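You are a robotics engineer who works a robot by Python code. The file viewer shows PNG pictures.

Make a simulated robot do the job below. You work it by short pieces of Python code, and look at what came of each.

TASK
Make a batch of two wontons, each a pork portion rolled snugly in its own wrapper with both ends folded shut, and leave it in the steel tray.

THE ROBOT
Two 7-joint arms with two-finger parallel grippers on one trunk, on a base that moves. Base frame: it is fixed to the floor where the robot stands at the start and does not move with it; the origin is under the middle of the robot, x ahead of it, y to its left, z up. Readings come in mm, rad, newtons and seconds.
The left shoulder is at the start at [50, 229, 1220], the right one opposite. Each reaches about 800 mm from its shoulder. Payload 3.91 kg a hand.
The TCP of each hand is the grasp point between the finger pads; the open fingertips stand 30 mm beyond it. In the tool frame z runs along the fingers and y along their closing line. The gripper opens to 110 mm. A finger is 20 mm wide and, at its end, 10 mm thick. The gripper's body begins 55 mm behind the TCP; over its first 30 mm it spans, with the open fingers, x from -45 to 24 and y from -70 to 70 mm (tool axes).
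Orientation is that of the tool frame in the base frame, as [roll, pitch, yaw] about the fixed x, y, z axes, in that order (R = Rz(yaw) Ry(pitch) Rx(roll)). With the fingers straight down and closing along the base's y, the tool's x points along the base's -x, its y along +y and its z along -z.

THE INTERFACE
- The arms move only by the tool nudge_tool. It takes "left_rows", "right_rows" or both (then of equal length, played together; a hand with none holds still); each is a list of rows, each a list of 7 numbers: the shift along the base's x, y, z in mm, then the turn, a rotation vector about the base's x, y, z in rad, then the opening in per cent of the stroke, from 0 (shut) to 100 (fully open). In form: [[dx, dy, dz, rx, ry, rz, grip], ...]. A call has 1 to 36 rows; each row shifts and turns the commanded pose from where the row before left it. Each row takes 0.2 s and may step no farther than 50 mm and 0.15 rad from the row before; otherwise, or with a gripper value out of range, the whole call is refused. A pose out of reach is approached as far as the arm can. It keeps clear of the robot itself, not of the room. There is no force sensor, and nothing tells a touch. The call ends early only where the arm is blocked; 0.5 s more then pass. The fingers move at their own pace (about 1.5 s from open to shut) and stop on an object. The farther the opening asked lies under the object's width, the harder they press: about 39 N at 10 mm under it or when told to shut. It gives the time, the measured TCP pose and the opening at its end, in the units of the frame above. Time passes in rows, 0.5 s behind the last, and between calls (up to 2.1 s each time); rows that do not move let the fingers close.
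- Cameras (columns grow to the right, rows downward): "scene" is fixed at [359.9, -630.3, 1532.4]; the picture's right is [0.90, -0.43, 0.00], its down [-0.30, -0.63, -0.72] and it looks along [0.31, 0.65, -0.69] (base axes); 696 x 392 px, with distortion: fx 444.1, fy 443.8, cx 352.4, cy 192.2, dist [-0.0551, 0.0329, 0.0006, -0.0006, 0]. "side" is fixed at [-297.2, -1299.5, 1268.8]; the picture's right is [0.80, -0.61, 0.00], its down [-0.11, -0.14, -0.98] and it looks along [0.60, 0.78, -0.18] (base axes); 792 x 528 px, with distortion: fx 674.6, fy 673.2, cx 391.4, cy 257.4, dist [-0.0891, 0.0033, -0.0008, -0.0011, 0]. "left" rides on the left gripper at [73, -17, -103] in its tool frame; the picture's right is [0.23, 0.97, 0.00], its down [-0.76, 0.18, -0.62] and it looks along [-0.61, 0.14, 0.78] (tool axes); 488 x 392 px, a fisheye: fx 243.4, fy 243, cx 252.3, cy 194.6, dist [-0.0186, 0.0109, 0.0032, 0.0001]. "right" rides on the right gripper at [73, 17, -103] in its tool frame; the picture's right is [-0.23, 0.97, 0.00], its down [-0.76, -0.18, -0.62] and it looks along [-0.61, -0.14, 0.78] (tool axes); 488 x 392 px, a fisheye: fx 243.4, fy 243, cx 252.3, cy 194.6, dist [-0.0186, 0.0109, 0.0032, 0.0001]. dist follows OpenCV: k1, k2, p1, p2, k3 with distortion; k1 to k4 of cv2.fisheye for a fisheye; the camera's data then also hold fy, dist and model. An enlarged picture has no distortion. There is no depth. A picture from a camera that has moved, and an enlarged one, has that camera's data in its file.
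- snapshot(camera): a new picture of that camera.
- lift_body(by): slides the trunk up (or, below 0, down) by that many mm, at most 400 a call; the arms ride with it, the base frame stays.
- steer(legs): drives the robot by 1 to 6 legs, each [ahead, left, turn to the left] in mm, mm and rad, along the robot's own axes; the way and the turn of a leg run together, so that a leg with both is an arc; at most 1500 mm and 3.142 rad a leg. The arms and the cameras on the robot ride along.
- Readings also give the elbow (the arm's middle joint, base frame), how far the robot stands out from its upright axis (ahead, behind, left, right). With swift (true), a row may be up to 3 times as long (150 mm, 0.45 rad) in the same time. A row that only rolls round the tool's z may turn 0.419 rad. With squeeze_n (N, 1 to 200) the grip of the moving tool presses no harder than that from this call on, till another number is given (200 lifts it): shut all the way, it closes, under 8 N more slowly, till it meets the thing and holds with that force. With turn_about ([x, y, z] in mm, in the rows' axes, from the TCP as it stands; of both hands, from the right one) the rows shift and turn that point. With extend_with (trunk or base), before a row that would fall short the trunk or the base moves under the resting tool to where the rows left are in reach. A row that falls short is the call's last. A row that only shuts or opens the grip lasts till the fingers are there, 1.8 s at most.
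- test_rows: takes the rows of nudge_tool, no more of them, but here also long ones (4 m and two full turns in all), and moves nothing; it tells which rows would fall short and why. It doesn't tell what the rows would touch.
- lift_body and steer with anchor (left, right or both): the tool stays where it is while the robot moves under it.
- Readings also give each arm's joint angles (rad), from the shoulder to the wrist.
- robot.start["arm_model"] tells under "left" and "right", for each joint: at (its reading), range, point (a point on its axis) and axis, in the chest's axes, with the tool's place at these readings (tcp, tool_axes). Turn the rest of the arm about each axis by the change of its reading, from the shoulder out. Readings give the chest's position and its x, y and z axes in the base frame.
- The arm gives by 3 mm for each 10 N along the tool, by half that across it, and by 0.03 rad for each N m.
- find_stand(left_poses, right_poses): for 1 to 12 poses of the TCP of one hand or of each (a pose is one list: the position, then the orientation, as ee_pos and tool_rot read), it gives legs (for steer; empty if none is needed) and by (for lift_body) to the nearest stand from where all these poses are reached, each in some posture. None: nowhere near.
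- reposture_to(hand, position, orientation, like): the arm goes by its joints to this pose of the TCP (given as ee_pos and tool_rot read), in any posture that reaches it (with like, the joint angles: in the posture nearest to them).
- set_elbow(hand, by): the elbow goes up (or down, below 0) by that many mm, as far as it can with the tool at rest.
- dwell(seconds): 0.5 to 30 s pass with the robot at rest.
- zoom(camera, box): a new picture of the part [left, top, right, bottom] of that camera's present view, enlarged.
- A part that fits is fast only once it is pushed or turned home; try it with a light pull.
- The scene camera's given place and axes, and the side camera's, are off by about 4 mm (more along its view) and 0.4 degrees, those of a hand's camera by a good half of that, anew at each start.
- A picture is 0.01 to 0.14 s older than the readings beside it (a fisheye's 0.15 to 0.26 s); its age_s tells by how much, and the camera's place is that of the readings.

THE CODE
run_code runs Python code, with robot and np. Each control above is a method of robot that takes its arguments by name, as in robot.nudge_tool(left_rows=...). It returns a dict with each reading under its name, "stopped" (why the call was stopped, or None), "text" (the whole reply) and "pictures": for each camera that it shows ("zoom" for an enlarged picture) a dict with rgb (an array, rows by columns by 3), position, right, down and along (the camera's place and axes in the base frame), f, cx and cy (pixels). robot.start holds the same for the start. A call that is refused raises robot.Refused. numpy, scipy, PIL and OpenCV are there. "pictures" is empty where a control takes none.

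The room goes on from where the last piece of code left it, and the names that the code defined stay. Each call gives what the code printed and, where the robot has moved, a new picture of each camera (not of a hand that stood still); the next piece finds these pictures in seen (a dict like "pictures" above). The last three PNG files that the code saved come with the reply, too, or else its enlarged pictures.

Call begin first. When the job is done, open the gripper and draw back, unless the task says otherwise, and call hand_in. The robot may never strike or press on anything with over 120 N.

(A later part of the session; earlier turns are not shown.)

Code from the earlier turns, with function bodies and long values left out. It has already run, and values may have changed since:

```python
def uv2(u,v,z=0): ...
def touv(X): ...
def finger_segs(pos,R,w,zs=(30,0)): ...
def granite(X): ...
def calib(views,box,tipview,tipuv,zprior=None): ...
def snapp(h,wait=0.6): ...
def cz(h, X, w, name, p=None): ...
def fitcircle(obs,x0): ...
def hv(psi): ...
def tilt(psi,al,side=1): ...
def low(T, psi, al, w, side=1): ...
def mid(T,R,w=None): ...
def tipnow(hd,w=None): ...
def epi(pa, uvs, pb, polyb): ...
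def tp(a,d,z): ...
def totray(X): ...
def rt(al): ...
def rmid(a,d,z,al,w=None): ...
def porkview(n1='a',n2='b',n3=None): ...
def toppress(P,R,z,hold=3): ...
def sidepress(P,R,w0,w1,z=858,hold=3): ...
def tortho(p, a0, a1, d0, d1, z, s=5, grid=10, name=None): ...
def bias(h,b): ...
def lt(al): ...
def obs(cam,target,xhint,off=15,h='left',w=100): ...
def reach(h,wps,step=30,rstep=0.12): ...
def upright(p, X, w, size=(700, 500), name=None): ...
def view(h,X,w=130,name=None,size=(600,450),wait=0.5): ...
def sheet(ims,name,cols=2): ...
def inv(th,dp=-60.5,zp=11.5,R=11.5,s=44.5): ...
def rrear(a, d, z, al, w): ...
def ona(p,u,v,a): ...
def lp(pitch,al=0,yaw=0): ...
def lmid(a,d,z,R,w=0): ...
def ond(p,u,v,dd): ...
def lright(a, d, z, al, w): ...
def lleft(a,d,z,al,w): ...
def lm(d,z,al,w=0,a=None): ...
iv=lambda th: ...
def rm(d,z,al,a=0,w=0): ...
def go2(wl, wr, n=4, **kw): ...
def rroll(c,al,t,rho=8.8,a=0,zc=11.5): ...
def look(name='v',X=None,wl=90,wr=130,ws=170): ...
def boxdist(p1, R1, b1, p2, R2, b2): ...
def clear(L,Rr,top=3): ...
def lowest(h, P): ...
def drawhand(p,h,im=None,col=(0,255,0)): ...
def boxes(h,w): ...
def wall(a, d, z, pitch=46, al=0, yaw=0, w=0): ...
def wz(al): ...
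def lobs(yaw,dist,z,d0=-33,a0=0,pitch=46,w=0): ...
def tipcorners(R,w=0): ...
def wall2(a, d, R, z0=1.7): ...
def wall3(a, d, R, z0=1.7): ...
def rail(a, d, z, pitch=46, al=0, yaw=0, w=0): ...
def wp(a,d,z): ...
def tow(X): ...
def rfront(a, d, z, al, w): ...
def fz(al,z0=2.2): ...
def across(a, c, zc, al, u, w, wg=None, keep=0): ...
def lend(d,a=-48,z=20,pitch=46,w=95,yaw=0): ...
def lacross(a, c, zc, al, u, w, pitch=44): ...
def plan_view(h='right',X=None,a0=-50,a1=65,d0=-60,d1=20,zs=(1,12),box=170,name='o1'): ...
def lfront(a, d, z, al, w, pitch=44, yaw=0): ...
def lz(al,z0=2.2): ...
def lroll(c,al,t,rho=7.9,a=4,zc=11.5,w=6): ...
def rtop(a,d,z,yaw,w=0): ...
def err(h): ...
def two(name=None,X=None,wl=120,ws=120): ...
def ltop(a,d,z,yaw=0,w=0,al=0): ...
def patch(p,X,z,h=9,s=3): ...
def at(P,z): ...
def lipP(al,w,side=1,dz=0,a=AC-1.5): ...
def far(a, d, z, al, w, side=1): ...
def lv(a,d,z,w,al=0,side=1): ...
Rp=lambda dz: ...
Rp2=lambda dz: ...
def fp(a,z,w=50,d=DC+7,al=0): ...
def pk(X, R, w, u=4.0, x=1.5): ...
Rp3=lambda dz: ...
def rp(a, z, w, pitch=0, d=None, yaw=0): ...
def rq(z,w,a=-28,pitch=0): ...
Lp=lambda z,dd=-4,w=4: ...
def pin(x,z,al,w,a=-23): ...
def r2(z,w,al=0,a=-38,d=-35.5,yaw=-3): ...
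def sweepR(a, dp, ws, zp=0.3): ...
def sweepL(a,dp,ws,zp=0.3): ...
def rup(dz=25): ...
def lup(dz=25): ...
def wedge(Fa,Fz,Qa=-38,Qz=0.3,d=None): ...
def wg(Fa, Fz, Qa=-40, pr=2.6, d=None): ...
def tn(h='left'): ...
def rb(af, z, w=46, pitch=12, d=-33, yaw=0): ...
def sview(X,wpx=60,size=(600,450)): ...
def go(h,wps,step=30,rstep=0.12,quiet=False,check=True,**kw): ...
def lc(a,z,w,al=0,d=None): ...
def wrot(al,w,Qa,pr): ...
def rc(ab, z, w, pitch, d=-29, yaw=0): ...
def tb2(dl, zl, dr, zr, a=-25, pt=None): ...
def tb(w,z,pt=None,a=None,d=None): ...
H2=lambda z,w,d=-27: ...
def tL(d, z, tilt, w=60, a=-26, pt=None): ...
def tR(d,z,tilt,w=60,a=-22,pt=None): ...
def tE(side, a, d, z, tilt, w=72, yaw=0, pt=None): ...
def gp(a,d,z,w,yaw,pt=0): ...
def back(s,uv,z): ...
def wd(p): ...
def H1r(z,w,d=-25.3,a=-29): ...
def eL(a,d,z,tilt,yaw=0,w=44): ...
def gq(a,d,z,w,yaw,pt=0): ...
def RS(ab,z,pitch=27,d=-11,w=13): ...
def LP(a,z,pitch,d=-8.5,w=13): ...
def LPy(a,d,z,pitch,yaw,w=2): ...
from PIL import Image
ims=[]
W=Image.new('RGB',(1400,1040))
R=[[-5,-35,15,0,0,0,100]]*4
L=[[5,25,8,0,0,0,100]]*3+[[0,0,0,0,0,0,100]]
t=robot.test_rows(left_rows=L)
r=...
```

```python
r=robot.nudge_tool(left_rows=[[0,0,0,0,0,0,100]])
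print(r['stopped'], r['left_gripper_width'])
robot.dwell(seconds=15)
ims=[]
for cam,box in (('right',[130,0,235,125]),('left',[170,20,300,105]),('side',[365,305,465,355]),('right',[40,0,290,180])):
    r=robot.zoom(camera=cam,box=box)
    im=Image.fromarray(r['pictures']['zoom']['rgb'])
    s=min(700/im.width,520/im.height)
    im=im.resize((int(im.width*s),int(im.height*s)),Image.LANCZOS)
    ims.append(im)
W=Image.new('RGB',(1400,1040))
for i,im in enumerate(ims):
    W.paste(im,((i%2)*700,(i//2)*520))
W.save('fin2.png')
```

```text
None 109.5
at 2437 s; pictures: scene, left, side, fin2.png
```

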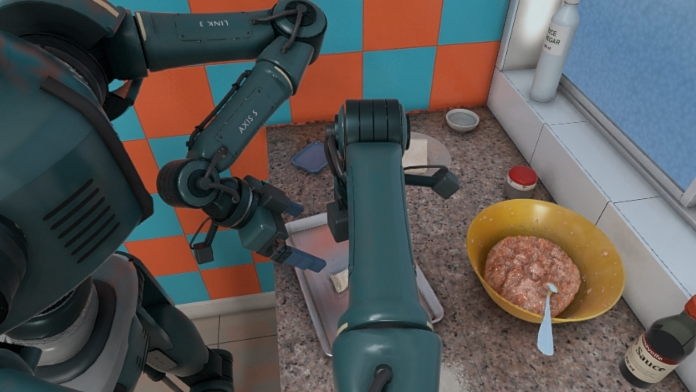

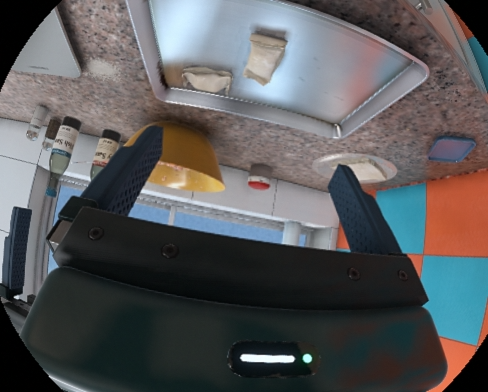

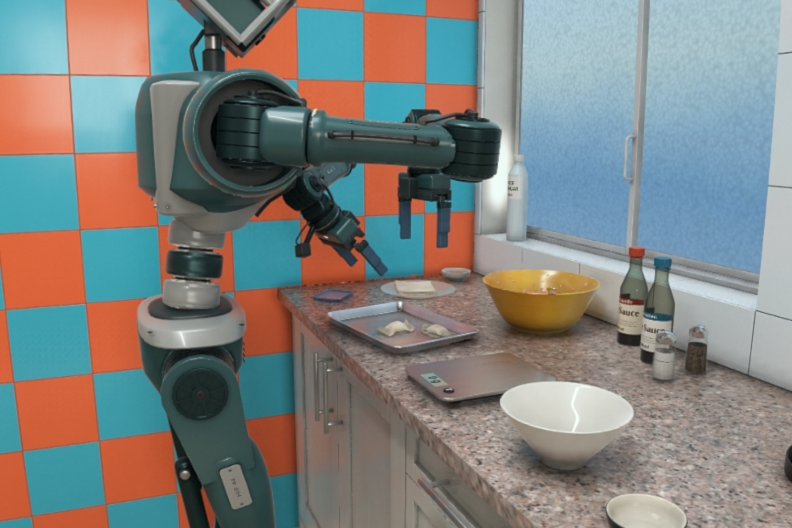

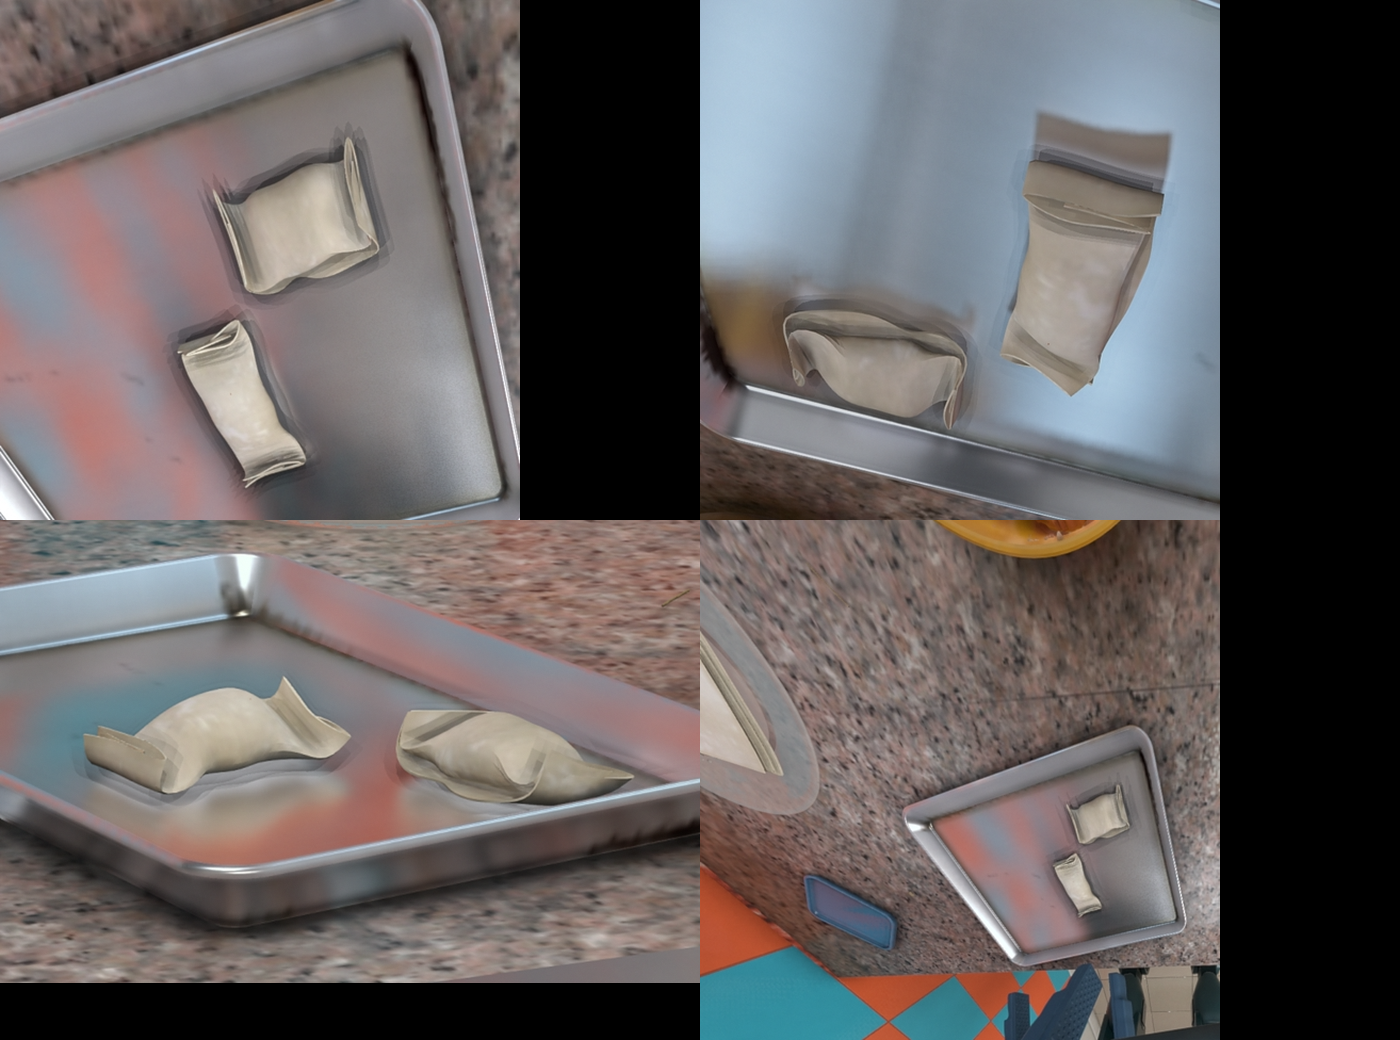

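```python
P=robot.start['pictures']
a=Image.fromarray(P['scene']['rgb']); b=Image.fromarray(robot.snapshot(camera='scene')['pictures']['scene']['rgb'])
c=Image.fromarray(P['side']['rgb']).crop((260,140,792,528)); d=Image.fromarray(robot.snapshot(camera='side')['pictures']['side']['rgb']).crop((260,140,792,528))
c=c.resize((696,508)); d=d.resize((696,508))
W=Image.new('RGB',(1392,900))
W.paste(a,(0,0));W.paste(b,(696,0));W.paste(c,(0,392));W.paste(d,(696,392))
W.save('cmp.png')
```

```text
at 2437 s; pictures: cmp.png
```

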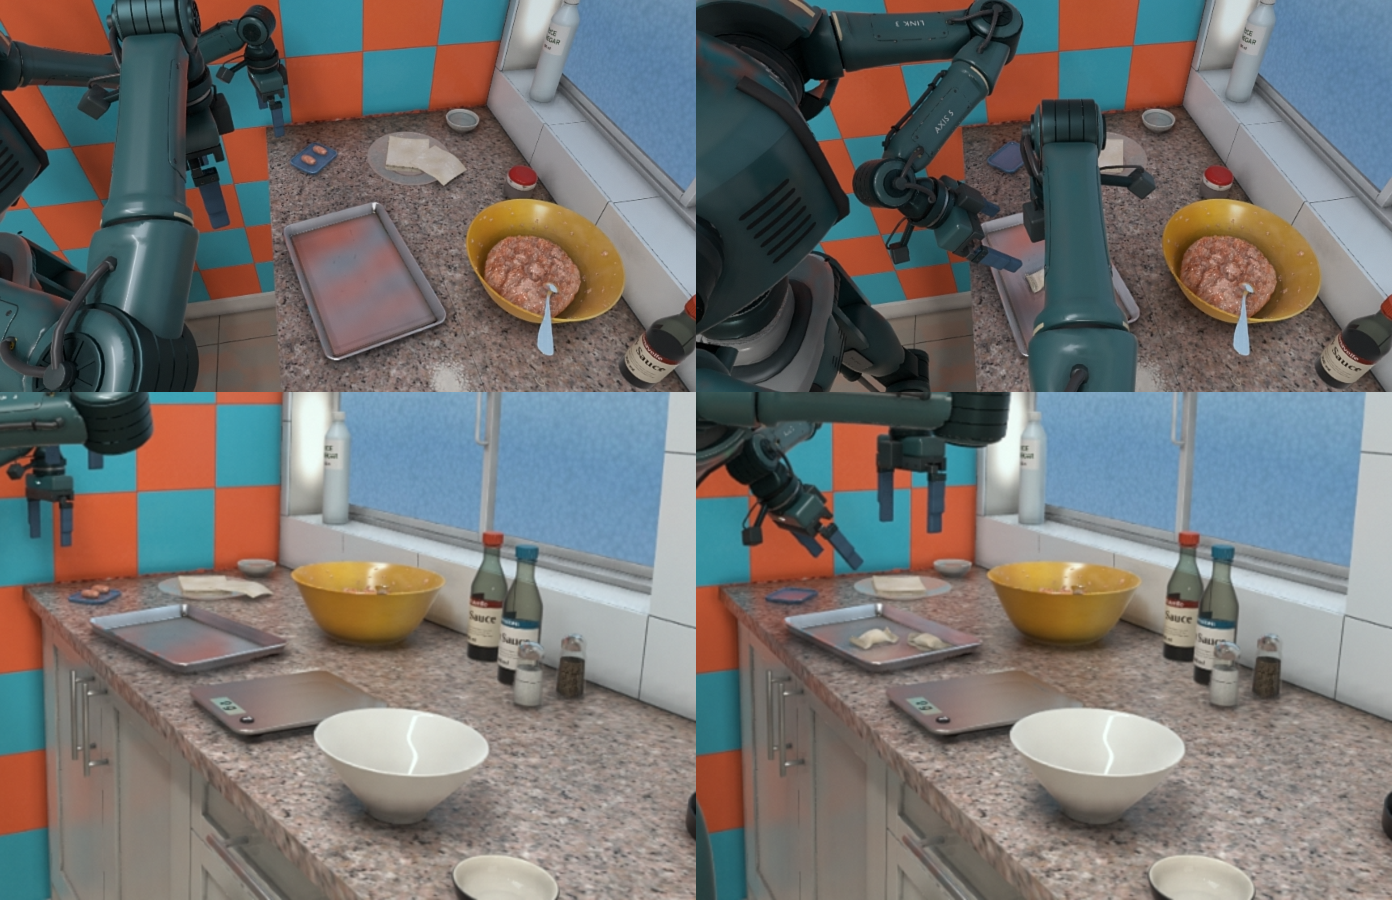

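Request:
hand_in()

```text
Handed in.
```

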